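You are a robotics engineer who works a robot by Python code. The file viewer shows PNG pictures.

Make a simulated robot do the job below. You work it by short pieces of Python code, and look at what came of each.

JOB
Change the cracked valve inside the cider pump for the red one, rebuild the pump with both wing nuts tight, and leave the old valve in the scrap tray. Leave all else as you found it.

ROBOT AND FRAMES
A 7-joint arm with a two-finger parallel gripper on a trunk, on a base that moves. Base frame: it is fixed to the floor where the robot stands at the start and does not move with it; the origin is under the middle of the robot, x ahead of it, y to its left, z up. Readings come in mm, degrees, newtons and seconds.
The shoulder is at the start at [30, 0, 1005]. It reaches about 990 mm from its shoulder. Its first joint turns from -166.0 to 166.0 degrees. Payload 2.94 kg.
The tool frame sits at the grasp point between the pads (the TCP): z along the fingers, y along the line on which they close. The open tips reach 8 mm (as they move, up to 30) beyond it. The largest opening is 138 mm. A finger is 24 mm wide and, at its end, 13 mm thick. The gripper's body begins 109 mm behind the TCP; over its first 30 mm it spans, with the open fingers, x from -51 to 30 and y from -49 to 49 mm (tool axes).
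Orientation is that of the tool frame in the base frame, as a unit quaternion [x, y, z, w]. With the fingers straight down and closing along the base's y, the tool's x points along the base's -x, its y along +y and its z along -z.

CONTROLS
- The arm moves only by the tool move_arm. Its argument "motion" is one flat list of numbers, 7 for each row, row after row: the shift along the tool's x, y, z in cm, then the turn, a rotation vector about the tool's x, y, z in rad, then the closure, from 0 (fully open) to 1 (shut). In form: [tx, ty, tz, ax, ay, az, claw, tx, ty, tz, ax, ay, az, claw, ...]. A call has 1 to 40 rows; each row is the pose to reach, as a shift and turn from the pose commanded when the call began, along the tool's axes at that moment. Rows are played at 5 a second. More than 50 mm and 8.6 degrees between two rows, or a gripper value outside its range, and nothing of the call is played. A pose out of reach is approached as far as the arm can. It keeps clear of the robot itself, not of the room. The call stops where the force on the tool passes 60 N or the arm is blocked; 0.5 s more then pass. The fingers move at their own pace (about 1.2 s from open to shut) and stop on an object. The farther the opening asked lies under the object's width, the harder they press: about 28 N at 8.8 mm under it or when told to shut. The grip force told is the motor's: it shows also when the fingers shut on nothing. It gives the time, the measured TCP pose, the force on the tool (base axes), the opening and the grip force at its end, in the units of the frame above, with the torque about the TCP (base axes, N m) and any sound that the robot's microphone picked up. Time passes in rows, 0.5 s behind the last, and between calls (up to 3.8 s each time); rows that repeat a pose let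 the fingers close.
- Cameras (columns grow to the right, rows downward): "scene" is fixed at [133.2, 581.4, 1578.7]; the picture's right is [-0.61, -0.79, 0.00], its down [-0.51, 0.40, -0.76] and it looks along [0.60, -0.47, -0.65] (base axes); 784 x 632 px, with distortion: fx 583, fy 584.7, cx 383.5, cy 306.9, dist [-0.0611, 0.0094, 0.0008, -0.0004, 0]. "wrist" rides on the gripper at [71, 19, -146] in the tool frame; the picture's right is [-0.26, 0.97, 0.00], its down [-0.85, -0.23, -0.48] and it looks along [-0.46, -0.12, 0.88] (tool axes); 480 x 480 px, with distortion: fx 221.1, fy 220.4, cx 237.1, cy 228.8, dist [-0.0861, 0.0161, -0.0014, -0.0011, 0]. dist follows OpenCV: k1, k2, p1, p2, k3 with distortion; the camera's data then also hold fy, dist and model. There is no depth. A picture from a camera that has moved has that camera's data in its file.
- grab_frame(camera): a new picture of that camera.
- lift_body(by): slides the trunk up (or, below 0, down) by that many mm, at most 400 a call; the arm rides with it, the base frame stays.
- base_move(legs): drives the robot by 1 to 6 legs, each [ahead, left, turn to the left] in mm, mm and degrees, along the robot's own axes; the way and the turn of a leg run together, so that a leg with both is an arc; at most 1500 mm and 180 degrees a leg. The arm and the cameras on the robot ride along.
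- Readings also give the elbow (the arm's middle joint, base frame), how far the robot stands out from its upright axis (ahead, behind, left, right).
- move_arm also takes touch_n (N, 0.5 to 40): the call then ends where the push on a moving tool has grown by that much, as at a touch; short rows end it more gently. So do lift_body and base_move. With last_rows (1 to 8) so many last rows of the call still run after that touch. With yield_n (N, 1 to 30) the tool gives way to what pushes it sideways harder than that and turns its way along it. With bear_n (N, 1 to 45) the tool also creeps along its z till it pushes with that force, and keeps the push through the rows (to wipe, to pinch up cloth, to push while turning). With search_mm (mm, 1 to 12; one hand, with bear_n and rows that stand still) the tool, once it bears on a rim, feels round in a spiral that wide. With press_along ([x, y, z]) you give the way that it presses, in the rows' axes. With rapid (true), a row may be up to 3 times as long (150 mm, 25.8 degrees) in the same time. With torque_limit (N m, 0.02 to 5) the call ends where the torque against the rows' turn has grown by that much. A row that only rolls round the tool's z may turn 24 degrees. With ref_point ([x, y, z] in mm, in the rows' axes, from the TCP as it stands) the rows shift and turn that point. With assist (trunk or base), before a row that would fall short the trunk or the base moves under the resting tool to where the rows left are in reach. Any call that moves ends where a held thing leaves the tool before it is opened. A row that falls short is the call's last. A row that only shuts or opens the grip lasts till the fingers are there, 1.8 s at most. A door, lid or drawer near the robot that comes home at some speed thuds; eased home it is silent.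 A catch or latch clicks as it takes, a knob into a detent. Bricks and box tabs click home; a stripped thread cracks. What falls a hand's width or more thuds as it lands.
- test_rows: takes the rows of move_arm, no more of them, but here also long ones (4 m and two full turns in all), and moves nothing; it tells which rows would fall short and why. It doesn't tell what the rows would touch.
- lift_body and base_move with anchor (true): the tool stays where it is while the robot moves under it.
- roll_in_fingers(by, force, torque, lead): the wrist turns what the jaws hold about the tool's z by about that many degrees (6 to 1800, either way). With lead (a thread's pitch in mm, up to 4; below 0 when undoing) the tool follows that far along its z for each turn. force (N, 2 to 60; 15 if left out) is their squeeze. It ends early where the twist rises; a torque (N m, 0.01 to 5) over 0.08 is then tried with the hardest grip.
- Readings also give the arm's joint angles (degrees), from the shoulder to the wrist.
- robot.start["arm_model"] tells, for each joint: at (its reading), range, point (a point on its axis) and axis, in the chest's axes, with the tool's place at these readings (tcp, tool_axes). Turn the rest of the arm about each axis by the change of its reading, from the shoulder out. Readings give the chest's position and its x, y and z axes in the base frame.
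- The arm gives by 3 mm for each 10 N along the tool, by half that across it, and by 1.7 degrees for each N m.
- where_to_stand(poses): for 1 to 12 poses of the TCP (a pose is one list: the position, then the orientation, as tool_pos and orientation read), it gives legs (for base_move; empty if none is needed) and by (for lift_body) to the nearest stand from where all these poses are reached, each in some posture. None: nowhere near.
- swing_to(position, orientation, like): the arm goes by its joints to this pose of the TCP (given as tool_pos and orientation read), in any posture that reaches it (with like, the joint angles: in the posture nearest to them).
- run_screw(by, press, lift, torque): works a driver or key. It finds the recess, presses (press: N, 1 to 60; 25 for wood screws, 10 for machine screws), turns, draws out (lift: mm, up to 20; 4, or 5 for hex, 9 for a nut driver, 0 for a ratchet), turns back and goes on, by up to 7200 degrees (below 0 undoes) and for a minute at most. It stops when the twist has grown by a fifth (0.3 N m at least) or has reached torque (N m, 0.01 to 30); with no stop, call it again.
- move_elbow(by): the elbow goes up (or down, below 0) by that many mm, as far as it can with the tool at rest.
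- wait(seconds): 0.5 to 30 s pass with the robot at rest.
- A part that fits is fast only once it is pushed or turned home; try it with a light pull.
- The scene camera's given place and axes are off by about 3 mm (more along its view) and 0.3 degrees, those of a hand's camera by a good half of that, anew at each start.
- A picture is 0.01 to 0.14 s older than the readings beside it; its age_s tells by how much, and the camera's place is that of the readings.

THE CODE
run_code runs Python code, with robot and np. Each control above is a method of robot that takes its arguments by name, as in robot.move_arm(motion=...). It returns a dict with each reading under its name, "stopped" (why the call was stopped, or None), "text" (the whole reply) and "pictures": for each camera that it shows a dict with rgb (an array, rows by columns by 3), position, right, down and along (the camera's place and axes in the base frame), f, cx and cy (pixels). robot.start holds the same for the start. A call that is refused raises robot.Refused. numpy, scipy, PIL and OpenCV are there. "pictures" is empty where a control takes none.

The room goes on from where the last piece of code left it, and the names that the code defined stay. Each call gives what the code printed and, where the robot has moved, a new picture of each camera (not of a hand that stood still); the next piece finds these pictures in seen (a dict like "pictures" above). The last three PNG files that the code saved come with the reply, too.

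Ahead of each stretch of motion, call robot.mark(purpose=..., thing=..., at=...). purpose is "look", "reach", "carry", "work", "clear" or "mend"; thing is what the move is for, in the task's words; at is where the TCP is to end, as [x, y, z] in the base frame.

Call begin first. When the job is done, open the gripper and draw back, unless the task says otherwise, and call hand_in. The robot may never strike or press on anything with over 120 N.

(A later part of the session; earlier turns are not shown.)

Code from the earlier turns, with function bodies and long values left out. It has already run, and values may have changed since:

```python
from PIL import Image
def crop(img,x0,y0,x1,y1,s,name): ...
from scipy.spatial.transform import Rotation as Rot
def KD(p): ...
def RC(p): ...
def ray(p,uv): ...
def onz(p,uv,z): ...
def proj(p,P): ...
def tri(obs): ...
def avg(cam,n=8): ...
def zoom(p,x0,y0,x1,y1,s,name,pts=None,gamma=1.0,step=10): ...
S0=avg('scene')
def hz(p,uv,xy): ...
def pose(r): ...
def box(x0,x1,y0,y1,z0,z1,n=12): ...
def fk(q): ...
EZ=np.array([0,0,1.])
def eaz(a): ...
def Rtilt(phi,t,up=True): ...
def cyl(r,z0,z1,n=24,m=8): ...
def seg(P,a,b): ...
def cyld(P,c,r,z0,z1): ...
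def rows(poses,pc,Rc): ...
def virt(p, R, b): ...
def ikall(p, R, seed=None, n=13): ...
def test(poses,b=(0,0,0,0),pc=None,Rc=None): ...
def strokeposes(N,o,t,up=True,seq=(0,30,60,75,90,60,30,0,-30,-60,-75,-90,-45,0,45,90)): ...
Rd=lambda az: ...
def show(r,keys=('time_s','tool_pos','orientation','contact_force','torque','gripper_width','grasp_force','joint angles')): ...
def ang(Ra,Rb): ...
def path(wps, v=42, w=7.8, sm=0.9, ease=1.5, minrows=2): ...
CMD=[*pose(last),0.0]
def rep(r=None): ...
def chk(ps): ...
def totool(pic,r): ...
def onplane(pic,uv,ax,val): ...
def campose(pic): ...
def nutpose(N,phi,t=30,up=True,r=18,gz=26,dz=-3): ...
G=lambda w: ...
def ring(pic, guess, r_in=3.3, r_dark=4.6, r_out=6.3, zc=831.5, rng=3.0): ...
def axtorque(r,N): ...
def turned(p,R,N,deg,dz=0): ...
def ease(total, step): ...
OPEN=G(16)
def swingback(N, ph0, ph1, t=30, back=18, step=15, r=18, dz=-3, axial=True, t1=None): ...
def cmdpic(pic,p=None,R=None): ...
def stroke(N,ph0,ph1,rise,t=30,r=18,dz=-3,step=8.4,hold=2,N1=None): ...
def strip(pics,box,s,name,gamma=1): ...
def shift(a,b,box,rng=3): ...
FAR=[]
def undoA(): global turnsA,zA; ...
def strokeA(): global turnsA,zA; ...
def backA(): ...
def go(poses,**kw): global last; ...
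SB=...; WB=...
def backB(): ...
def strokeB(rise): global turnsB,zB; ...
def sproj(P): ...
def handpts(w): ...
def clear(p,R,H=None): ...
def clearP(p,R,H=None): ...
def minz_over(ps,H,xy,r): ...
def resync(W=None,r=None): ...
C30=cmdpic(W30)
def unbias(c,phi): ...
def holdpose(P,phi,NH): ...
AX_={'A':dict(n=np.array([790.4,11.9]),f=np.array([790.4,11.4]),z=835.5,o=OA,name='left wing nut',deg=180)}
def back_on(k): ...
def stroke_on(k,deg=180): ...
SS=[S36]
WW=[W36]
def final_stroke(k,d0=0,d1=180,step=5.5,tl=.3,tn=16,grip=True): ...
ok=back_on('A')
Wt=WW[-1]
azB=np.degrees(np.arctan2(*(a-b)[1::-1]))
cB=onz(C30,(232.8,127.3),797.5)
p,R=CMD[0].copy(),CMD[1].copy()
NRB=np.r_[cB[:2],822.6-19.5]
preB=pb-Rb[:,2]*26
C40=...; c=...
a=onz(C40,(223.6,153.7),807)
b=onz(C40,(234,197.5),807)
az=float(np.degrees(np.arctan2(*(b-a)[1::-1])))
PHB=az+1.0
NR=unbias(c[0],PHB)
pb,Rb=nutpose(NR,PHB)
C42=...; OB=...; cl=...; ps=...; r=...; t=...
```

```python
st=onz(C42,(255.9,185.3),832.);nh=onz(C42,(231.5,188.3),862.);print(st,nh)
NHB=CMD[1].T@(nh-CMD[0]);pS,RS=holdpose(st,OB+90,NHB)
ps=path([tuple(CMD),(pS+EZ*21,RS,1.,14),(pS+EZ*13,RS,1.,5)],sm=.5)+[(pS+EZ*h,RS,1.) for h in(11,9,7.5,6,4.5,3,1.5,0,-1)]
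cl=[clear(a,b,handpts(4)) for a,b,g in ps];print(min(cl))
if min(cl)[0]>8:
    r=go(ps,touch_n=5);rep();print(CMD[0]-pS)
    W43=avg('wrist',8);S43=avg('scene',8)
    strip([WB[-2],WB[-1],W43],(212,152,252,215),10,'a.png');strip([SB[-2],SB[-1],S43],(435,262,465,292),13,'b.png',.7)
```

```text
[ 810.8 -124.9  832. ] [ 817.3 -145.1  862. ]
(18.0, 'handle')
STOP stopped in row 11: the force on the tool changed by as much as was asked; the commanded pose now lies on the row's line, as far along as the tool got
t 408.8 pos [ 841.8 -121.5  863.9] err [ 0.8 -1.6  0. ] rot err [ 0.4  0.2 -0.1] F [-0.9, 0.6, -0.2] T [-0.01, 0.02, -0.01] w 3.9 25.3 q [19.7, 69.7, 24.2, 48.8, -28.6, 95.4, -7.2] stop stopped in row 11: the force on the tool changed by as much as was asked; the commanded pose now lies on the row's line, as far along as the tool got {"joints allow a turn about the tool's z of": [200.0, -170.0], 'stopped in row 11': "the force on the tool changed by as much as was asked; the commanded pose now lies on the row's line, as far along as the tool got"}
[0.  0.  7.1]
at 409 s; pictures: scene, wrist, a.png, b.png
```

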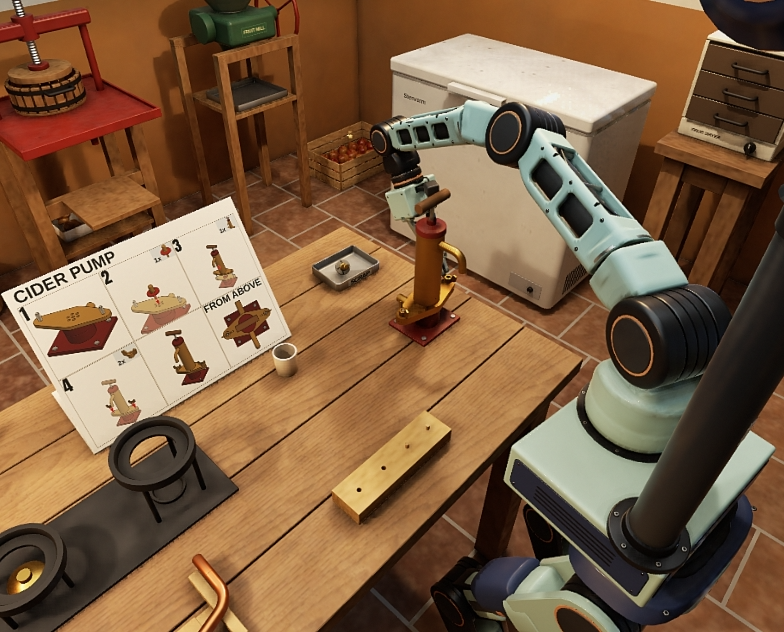

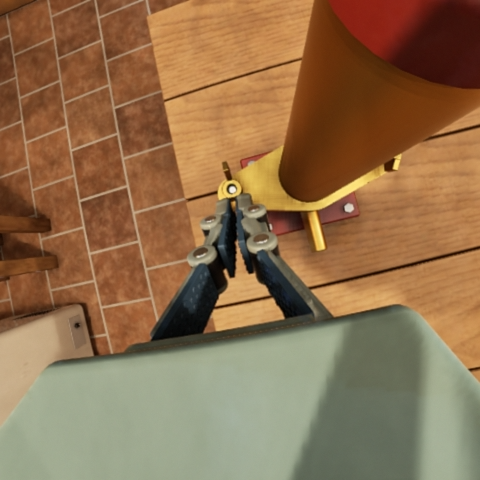

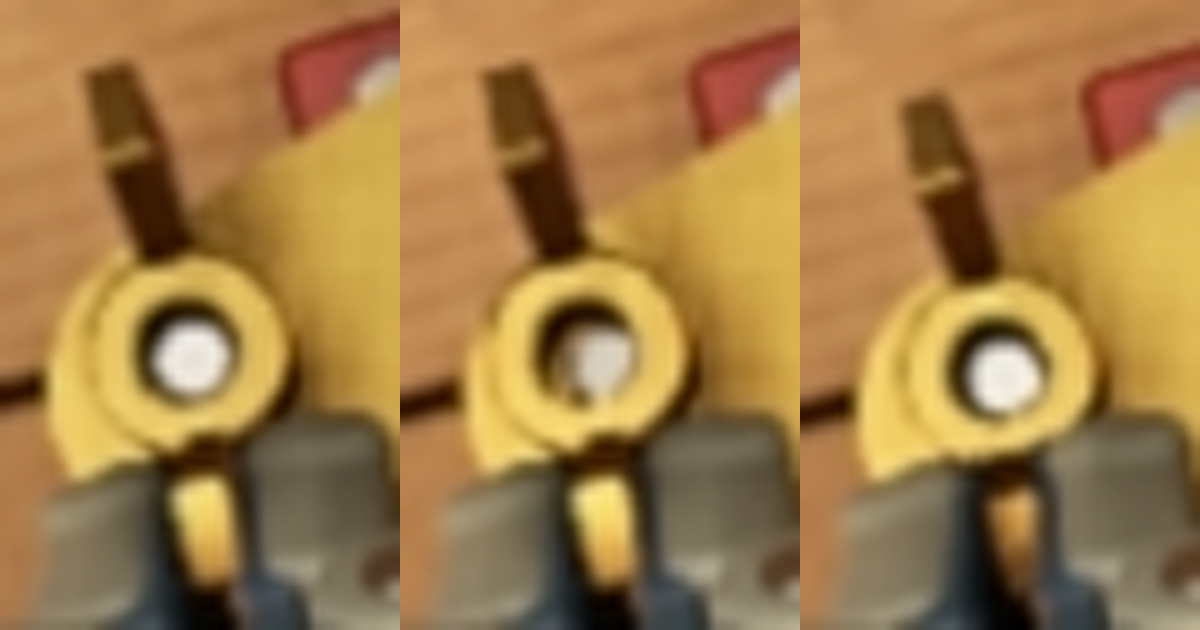

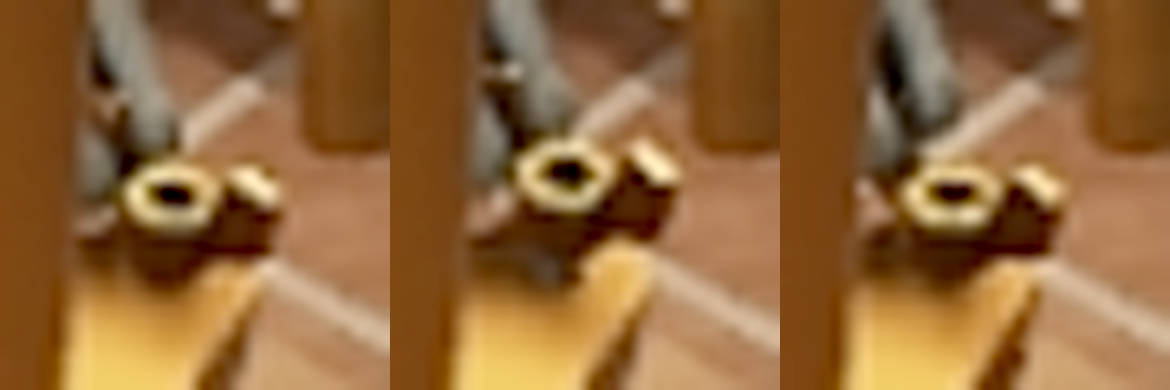

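```python
p,R=CMD[0].copy(),CMD[1].copy()
Nn=p+R[:,2]*26-eaz(OB+90)*18+EZ*3;print(Nn)
Nf=np.array([811.3,-124.1,Nn[2]])
ps=[(*nutpose(Nn-EZ*1.1,OB+90),1.)]
for d_ in ease(-180,7.5):
    f=d_/-180;ps.append((*nutpose(Nn+(Nf-Nn)*f-EZ*(1.1+.65*f),OB+90+d_),1.))
ps+=[ps[-1]]*2
t=robot.test_rows(motion=rows(ps,CMD[0],CMD[1]))['text'];print(t,min(clear(a,b,handpts(4)) for a,b,g in ps))
if t.startswith('every'):
  robot.mark(purpose='work',thing='right wing nut',at=list(map(float,ps[-1][0])))
  r=go(ps,touch_n=22);rep();print('tau',axtorque(r,Nf))
  W44=avg('wrist',6);S44=avg('scene',8)
  if not r['stopped']:
    q=(*nutpose(Nf+EZ*1.8,OB-90),1.)
    r=go([(*nutpose(Nf,OB-90),1.)]+[q]*4);rep()
    W45=avg('wrist',6);S45=avg('scene',8)
    strip([W43,W44,W45],(212,152,252,215),10,'a.png');strip([S43,S44,S45],(435,262,465,292),13,'b.png',.7)
```

```text
[ 810.3 -124.2  844.4]
every row is in reach (10.8, 'spout')
t 414.7 pos [ 779.7 -130.2  862.6] err [-0.9 -1.8  0.5] rot err [0.4 0.3 0.2] F [-2.1, -0.3, -0.2] T [-0.08, -0.01, 0.01] w 3.9 25.8 q [60.8, 37.9, 39.6, 128.2, 55.2, -4.8, 83.5] stop None {'mean force': [-1.63, 0.34, -0.42], "joints allow a turn about the tool's z of": [130.0, -360.0]}
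tau 0.006669999999999983
t 415.8 pos [ 779.8 -130.2  862.7] err [-0.8 -1.8 -3. ] rot err [0.5 0.4 0.1] F [-3.5, -0.3, -8.3] T [-0.02, 0.09, 0.09] w 3.9 25.3 q [60.1, 37.5, 38.8, 128.1, 55.6, -4.2, 83.5] stop None {'mean force': [-3.46, -0.02, -7.67], "joints allow a turn about the tool's z of": [130.0, -360.0]}
at 416 s; pictures: scene, wrist, a.png, b.png
```

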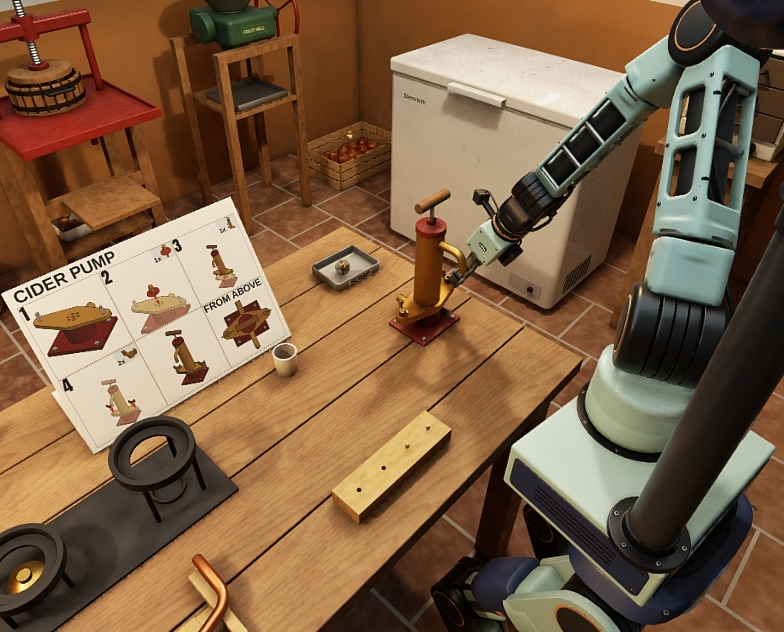

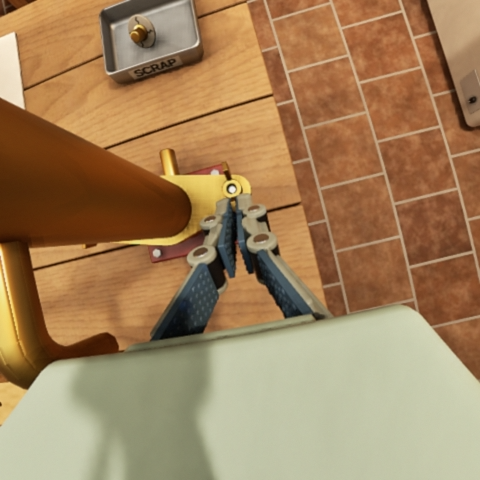

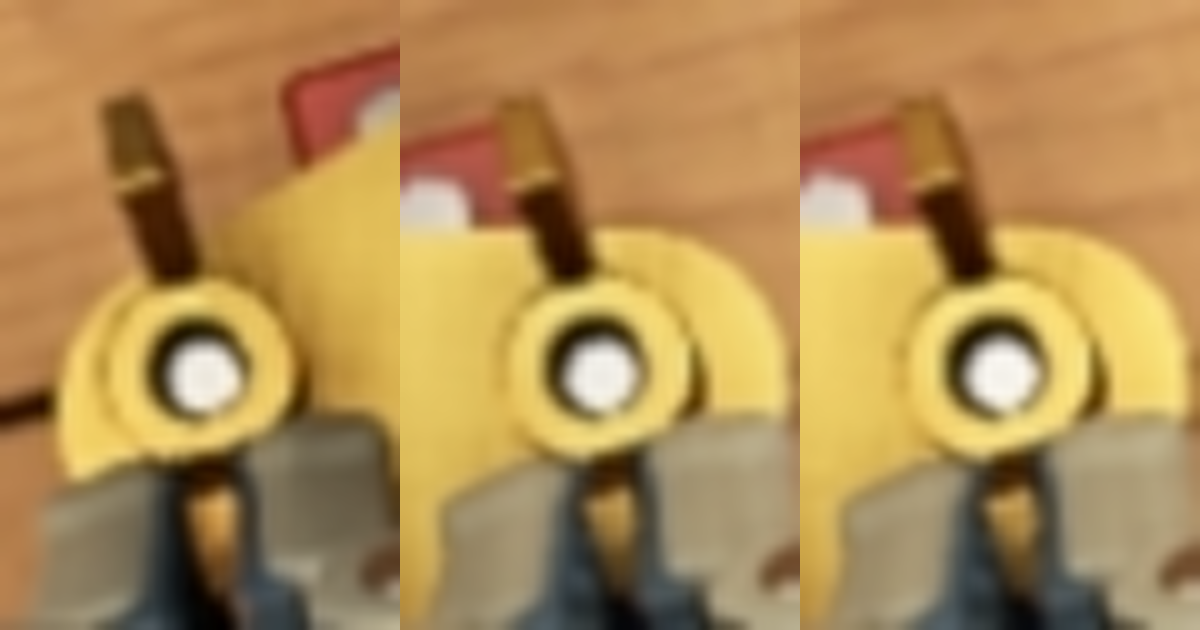

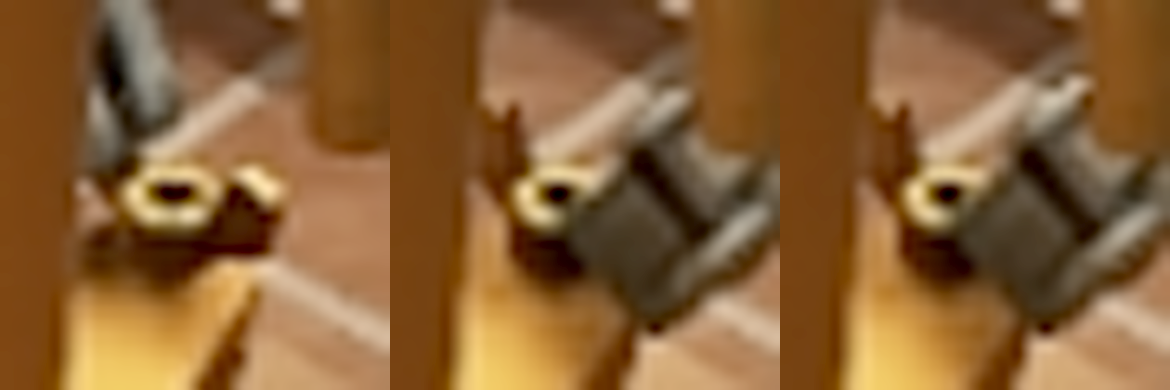

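```python
AX_['B']=dict(n=np.array([811.0,-124.2]),f=np.array([810.9,-124.1]),z=836.3,o=OB,name='right wing nut',deg=180)
SS=[S44];WW=[W44];ok=True
while ok and AX_['B']['deg']<1260: ok=back_on('B') and stroke_on('B')
strip(WW[-3:],(212,152,252,215),10,'a.png');strip(SS[-2:]+[S0],(435,262,465,292),13,'b.png',.7)
```

```text
regrip [-0.1 -0.5] 88.5 [-0.1 -1.1 -0.5] [-0.5, -0.7, 0.2] [18.9, 70.0, 22.4, 48.7, -27.6, 94.6, -7.6]
t 426.5 pos [ 778.6 -128.8  857.7] err [-1.6 -0.4  0.5] rot err [-0.2  0.1 -0.2] F [-2.0, -1.3, 1.2] T [-0.07, 0.14, 0.03] w 4.0 25.7 q [62.6, 39.9, 42.0, 128.5, 55.6, -7.8, 82.1] stop None {"joints allow a turn about the tool's z of": [130.0, -360.0]}
   deg 360 tau 0.063
regrip [-0.1 -0.6] 84.1 [ 1.  -1.9 -0.1] [-0.8, 0.2, -0.2] [18.4, 70.5, 21.3, 48.1, -26.7, 94.6, -8.2]
t 437.0 pos [ 778.1 -130.2  855.9] err [-2.1 -1.8 -0.7] rot err [0.1 0.3 0.2] F [-2.6, -0.3, -0.2] T [-0.08, 0.04, 0.06] w 4.0 25.4 q [62.2, 39.8, 41.2, 128.3, 54.6, -7.0, 82.9] stop None {"joints allow a turn about the tool's z of": [130.0, -360.0]}
   deg 540 tau 0.054
regrip [-0.6 -1. ] 96.5 [ 0.3 -0.9 -0.5] [0.2, -0.3, 0.0] [18.3, 69.8, 20.9, 48.7, -26.2, 94.3, -8.3]
t 447.5 pos [ 779.4 -129.5  855.1] err [-0.8 -1.1 -0.8] rot err [-0.1  0.4 -0.1] F [-3.9, 1.8, 0.1] T [0.03, 0.07, 0.06] w 4.2 25.7 q [63.1, 40.8, 42.7, 128.3, 58.3, -8.5, 78.9] stop None {"joints allow a turn about the tool's z of": [130.0, -360.0]}
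   deg 720 tau -0.018
regrip [-0.8 -0.7] 90.4 [ 0.8 -1.4 -0.2] [-0.3, 0.8, 0.4] [18.0, 69.9, 20.1, 48.6, -25.6, 94.0, -8.5]
t 458.0 pos [ 778.6 -130.2  855.3] err [-1.6 -1.8 -0. ] rot err [0.1 0.4 0.1] F [-3.2, 1.2, -0.1] T [-0.05, 0.13, 0.06] w 4.2 25.9 q [63.3, 40.8, 42.7, 128.1, 60.2, -7.9, 76.8] stop None {"joints allow a turn about the tool's z of": [130.0, -360.0]}
   deg 900 tau 0.002
regrip [-0.3 -0.6] 90.8 [-1.1 -1.9 -1.3] [0.1, 0.4, 0.8] [16.8, 69.8, 17.1, 48.2, -23.2, 93.9, -9.8]
t 468.4 pos [ 778.4 -129.2  853.4] err [-1.8 -0.8 -1.3] rot err [ 0.   0.4 -0.1] F [-1.8, -0.8, -0.3] T [-0.11, 0.08, 0.01] w 3.7 25.4 q [64.6, 41.8, 44.3, 128.4, 60.3, -9.5, 76.2] stop None {"joints allow a turn about the tool's z of": [130.0, -360.0]}
   deg 1080 tau 0.027
regrip [-1.1 -0.7] 89.1 [ 1.  -0.6 -1.1] [-0.6, 0.2, -0.6] [16.5, 69.6, 16.1, 48.5, -22.2, 93.3, -10.2]
t 478.7 pos [ 779.8 -129.   854.2] err [-0.4 -0.6  0.1] rot err [-0.1  0.6  0.2] F [-2.9, -1.7, -0.2] T [-0.09, 0.08, 0.03] w 4.2 25.7 q [65.4, 42.4, 45.3, 128.2, 64.4, -10.2, 71.5] stop None {"joints allow a turn about the tool's z of": [130.0, -360.0]}
   deg 1260 tau 0.069
at 479 s; pictures: scene, wrist, a.png, b.png
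```

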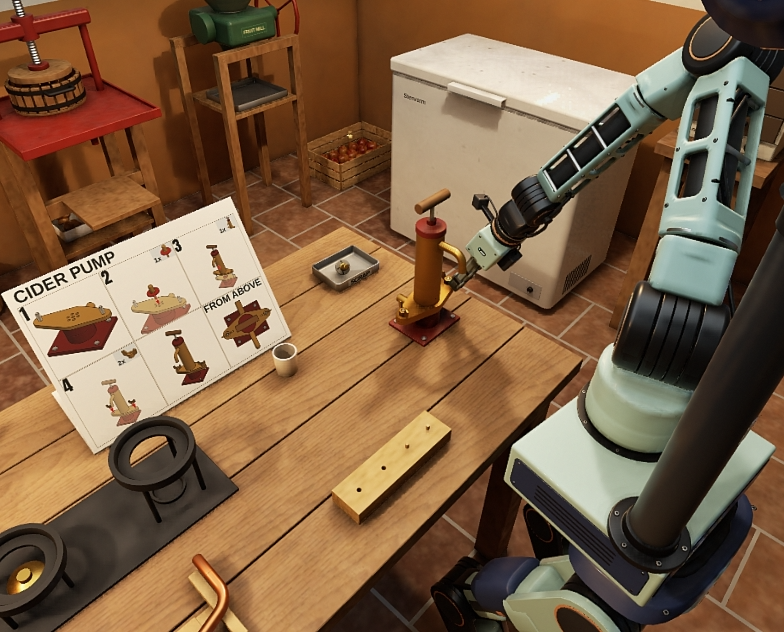

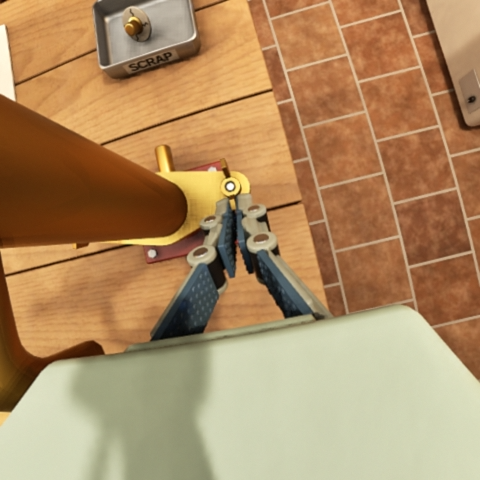

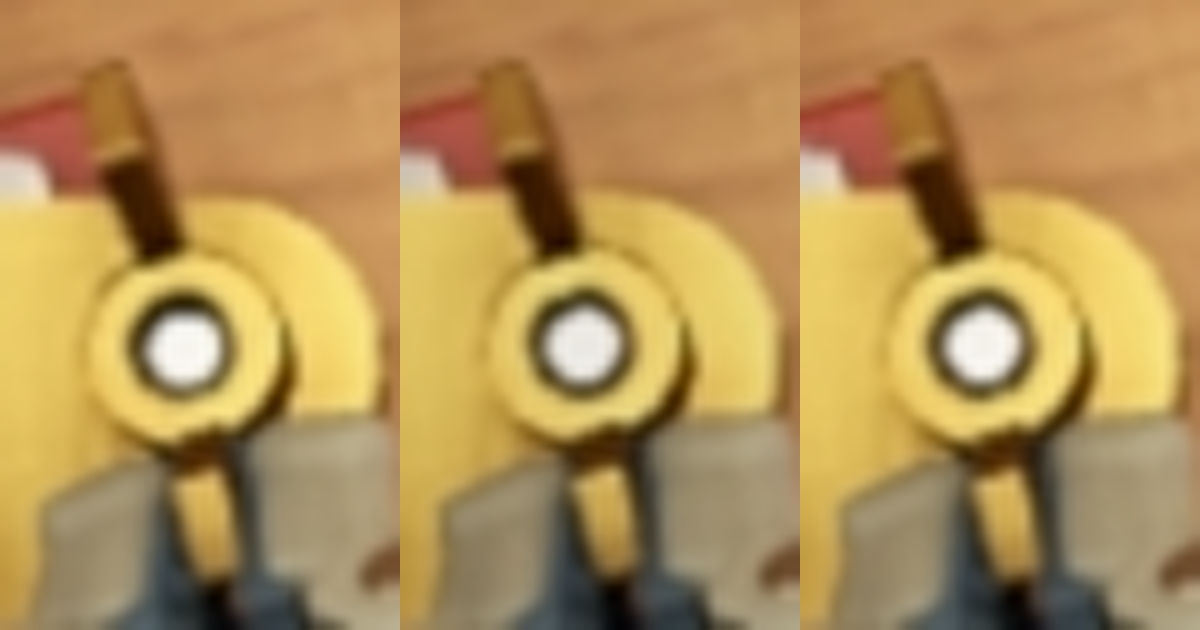

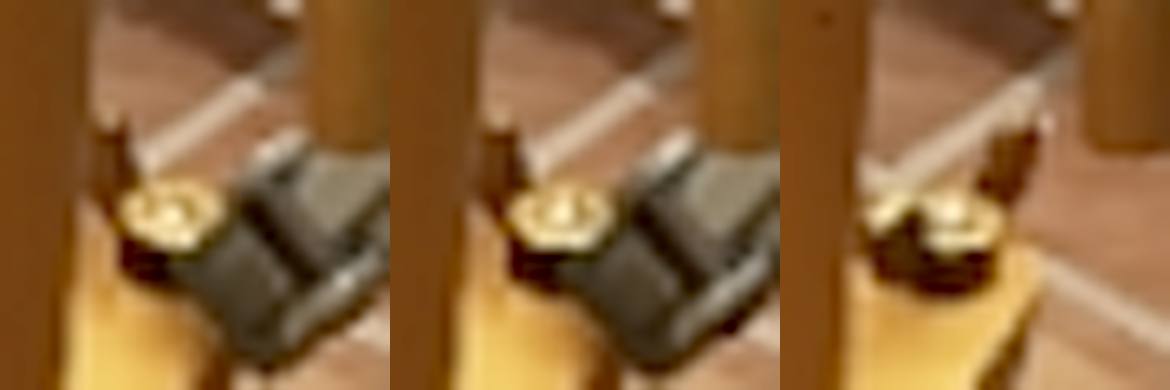

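```python
ok=back_on('B')
if ok:
    r,dB,PB_=final_stroke('B',step=6.5,tn=14)
    SS.append(avg('scene',6));WW.append(avg('wrist',4))
    strip(WW[-2:],(212,152,252,215),10,'a.png');strip(SS[-2:]+[S0],(435,262,465,292),13,'b.png',.7)
```

```text
regrip [ 0.  -0.7] 88.9 [-0.3 -1.9 -0.2] [0.5, 0.4, 0.0] [15.6, 68.9, 13.6, 49.3, -20.1, 92.6, -10.8]
t 490.2 pos [ 780.  -130.9  853.7] err [-0.2 -2.5  0.3] rot err [0.1 0.3 0.1] F [-2.3, 0.0, 0.3] T [-0.07, 0.07, 0.15] w 4.2 25.5 q [66.5, 43.0, 46.6, 128.2, 65.8, -10.9, 69.7] stop None {"joints allow a turn about the tool's z of": [130.0, -360.0]}
turned to 179.7 tau 0.135
time_s: 490.2
tool_pos: [780.0, -130.9, 853.7]
orientation: [0.964, 0.067, 0.256, -0.019]
contact_force: [-2.3, 0.0, 0.3]
torque: [-0.07, 0.07, 0.15]
gripper_width: 4.2
grasp_force: 25.5
joint angles: [66.5, 43.0, 46.6, 128.2, 65.8, -10.9, 69.7]
elbow: [441.3, -217.3, 1366.3]
joints allow a turn about the tool's z of: [130.0, -360.0]
trunk travel left (down, up): [-341.0, 113.0]
robot x, y, headin
at 490 s; pictures: scene, wrist, a.png, b.png
```

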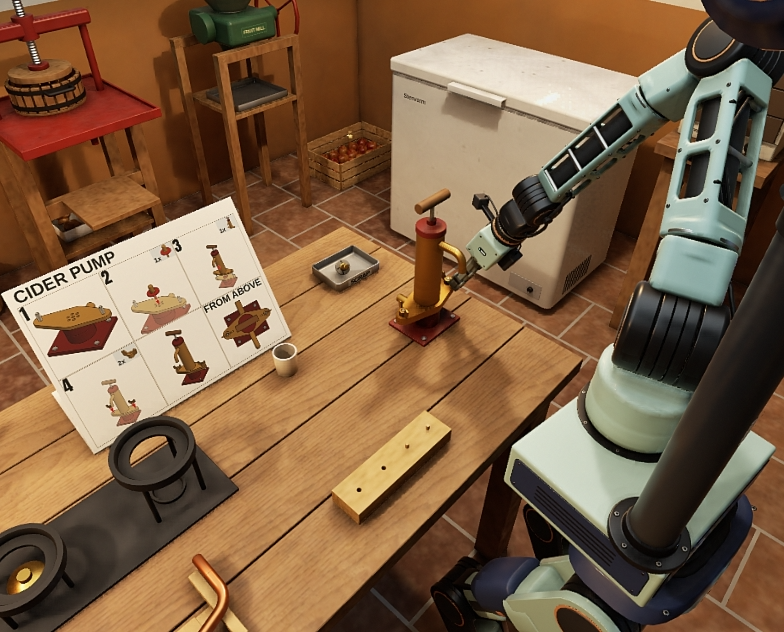

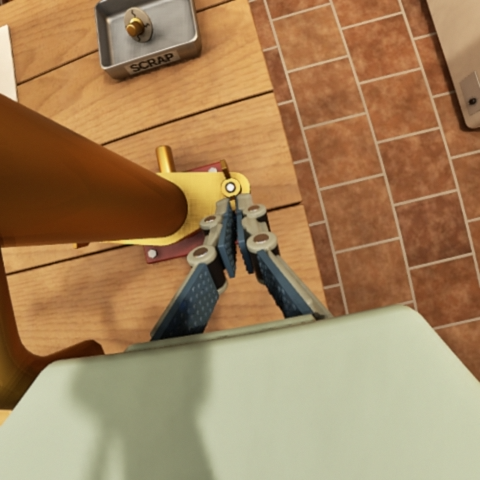

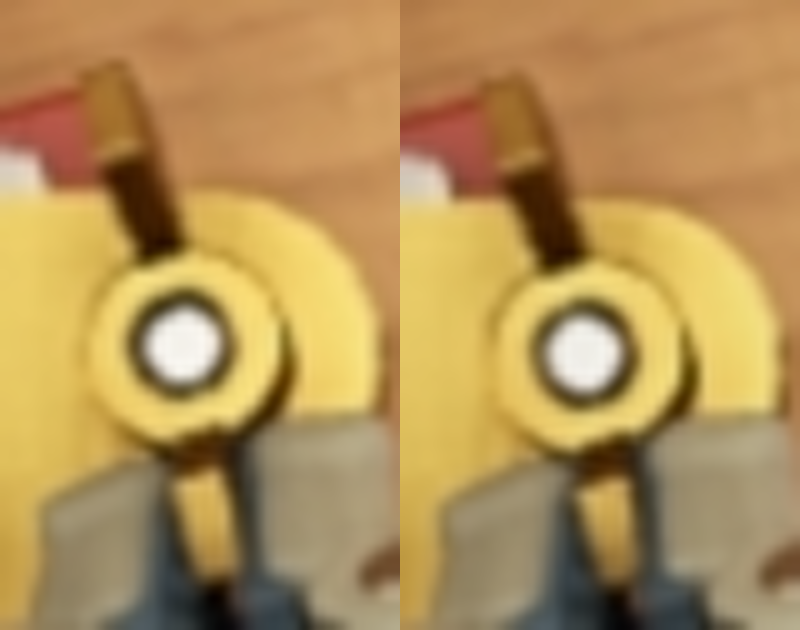

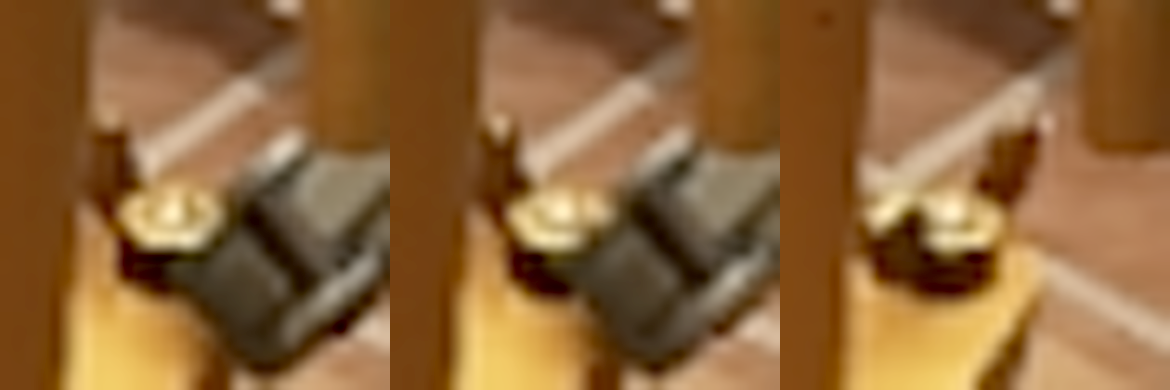

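```python
AX_['B']['deg']+=180;AX_['B']['z']-=.4
ok=back_on('B')
if ok:
    Wpre=FAR[-1]
    r,dB,PB_=final_stroke('B',d1=90,step=3.2,tl=.4,tn=16)
    SS.append(avg('scene',6));WW.append(avg('wrist',4))
    strip([Wpre,WW[-1]],(195,152,255,215),9,'a.png');strip(SS[-2:]+[S0],(435,262,465,292),13,'b.png',.7)
```

```text
regrip [-0.6 -1.6] 84.1 [-0.1 -1.6 -0.6] [-0.1, -1.1, -0.4] [14.5, 69.3, 11.6, 48.5, -18.6, 92.9, -11.6]
STOP stopped in row 22: the force on the tool changed by as much as was asked; the commanded pose now lies on the row's line, as far along as the tool got
t 501.7 pos [ 836.  -145.5  855.9] err [3.  0.5 2.4] rot err [-0.2 -0.2 -6.5] F [2.9, 0.9, 0.5] T [-0.19, 0.1, 0.23] w 9.3 27.5 q [29.3, 66.8, 12.9, 54.1, 2.6, 85.7, 29.2] stop stopped in row 22: the force on the tool changed by as much as was asked; the commanded pose now lies on the row's line, as far along as the tool got {"joints allow a turn about the tool's z of": [160.0, -220.0], 'stopped in row 22': "the force on the tool changed by as much as was asked; the commanded pose now lies on the row's line, as far along as the tool got"}
turned to 59.3 tau 0.314
time_s: 501.7
tool_pos: [836.0, -145.5, 855.9]
orientation: [0.419, 0.871, 0.111, -0.231]
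contact_force: [2.9, 0.9, 0.5]
torque: [-0.19, 0.1, 0.23]
gripper_width: 9.3
grasp_force: 27.5
joint angles: [29.3, 66.8, 12.9, 54.1, 2.6, 85.7, 29.2]
elbow: [613.9, -149.4, 1235.2]
joints allow a turn about the tool's z of: [160.0, -220.0]
trunk travel left (down, up): [-344.0, 109.0]
robot x, y, heading: [2
at 502 s; pictures: scene, wrist, a.png, b.png
```

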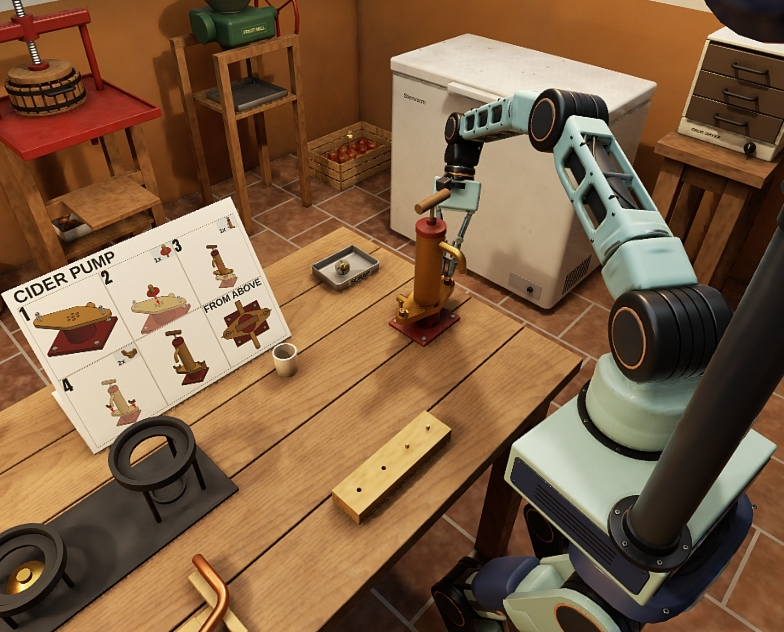

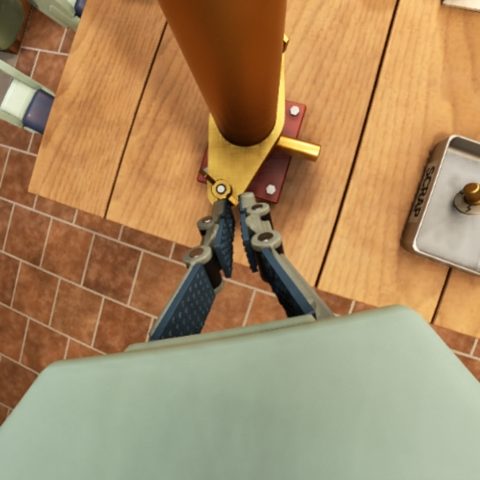

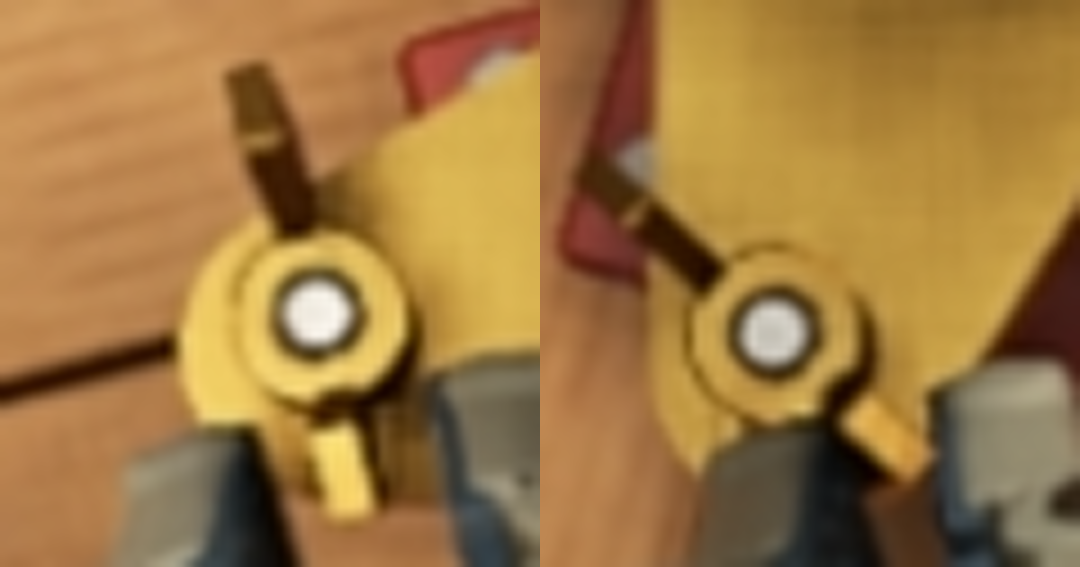

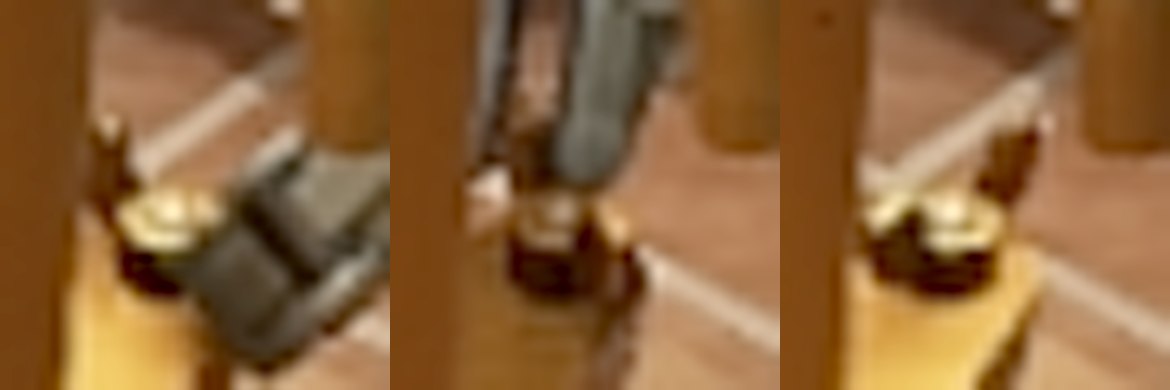

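```python
Wt2=WW[-1]
a=onz(Wt2,(201,171),841);b=onz(Wt2,(236.5,203.5),841);print('B wing az',np.degrees(np.arctan2(*(b-a)[1::-1])))
resync(Wt2);CMD[0]=CMD[0]+[-.4,-.1,-.2]
p,R=CMD[0].copy(),CMD[1].copy()
pe=np.array([720.,-235.,1010.]);Re=Rtilt(-55,10)
ps=[(p,R,G(24))]+path([(p,R,G(24)),(p-R[:,2]*40,R,G(24),14),(np.array([815,-215,940.]),Rtilt(-55,22),G(70),32),(pe,Re,0.,32)],sm=.9)
ps+=[ps[-1]]
cl=[clear(a,b,handpts(138*(1-g))) for a,b,g in ps];print(cl);t=robot.test_rows(motion=rows(ps,CMD[0],CMD[1]))['text'];print(t)
if min(cl)[0]>10 and t.startswith('every'):
    robot.mark(purpose='clear',thing='right wing nut',at=list(map(float,pe)))
    r=go(ps);rep()
    SF=avg('scene',10);WF=avg('wrist',6)
    strip([S0,SF],(380,180,480,350),6,'a.png',.75);strip([S0,SF],(385,262,465,330),8,'b.png',.7)
    D=np.abs(SF['rgb'].astype(float)/SF['rgb'].mean()-S0['rgb'].astype(float)/S0['rgb'].mean()).mean(2)
    Image.fromarray(np.clip(D*400,0,255).astype(np.uint8)).save('c.png')
```

```text
B wing az -17.59279491164583
resync [3.  0.5 2.4] [4.4 1.4 1. ] [-0.2 -0.3 -6.4]
[(37.6, 'barrel'), (39.0, 'barrel'), (43.5, 'barrel'), (49.9, 'barrel'), (57.0, 'barrel'), (66.1, 'barrel'), (78.0, 'handle'), (86.8, 'barrel'), (87.4, 'barrel'), (82.1, 'handle'), (73.2, 'handle'), (70.3, 'handle'), (69.9, 'handle'), (69.9, 'handle')]
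every row is in reach
t 504.9 pos [ 718.1 -235.5 1010.4] err [-1.9 -0.5  0.4] rot err [ 0.2 -0.4 -0.4] F [0.5, -0.1, 0.1] T [0.0, -0.01, 0.01] w 137.5 0.1 q [40.4, 28.1, 8.7, 92.6, 0.2, 68.5, 22.7] stop None {"joints allow a turn about the tool's z of": [200.0, -240.0]}
at 505 s; pictures: scene, wrist, a.png, b.png, c.png
```

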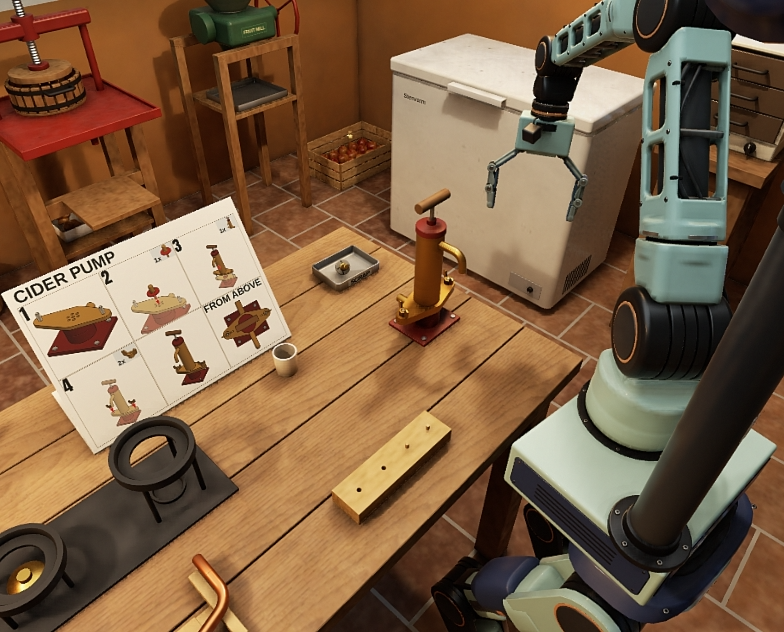

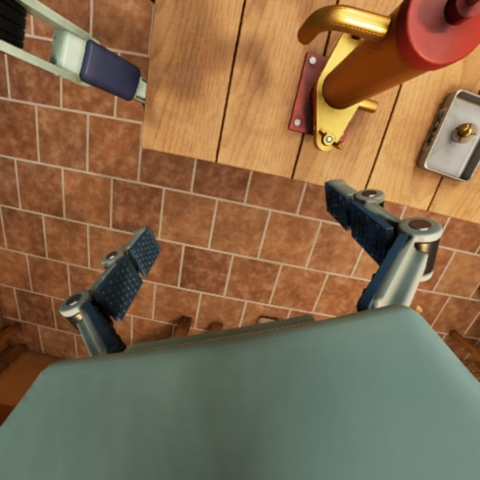

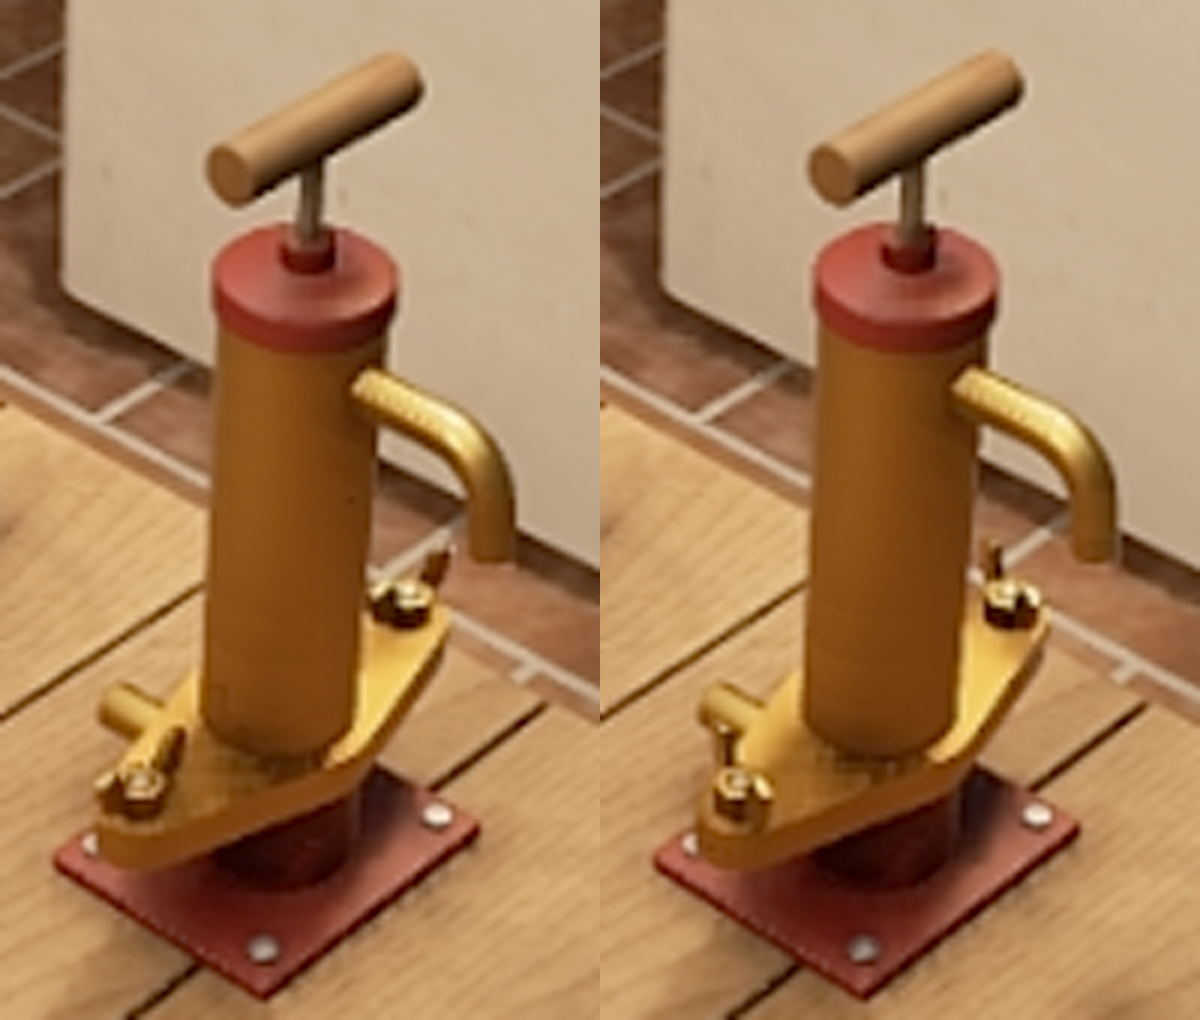

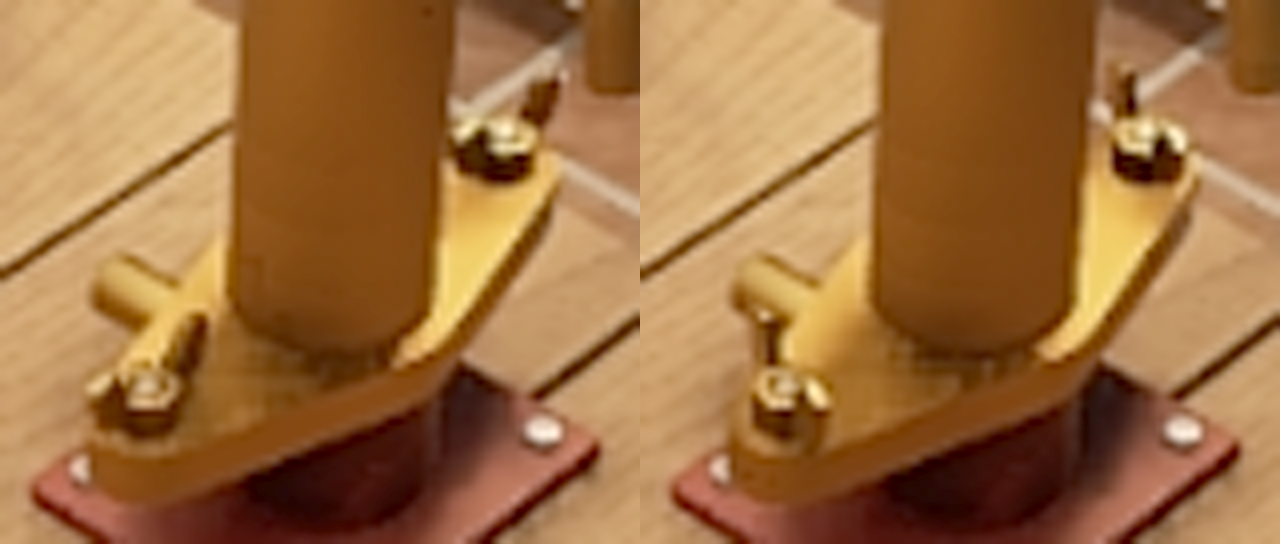

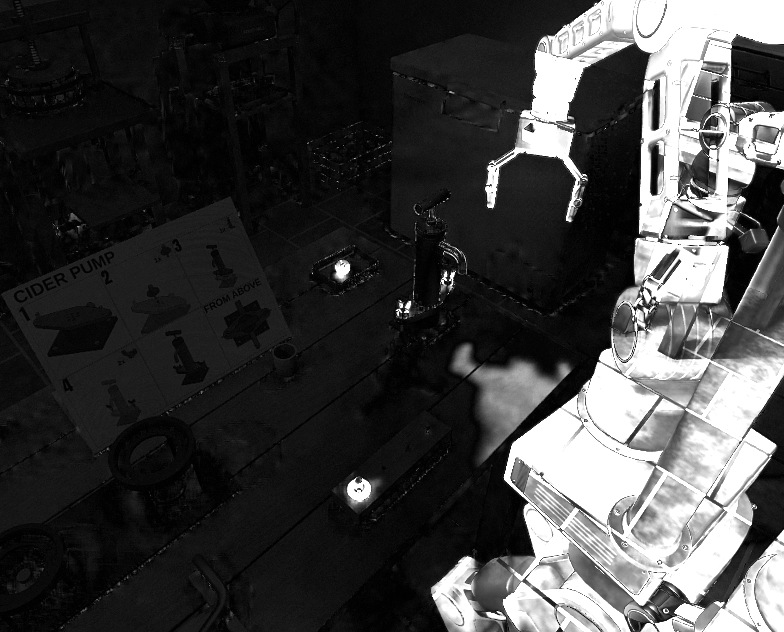

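Request:
hand_in()

```text
Handed in.
```

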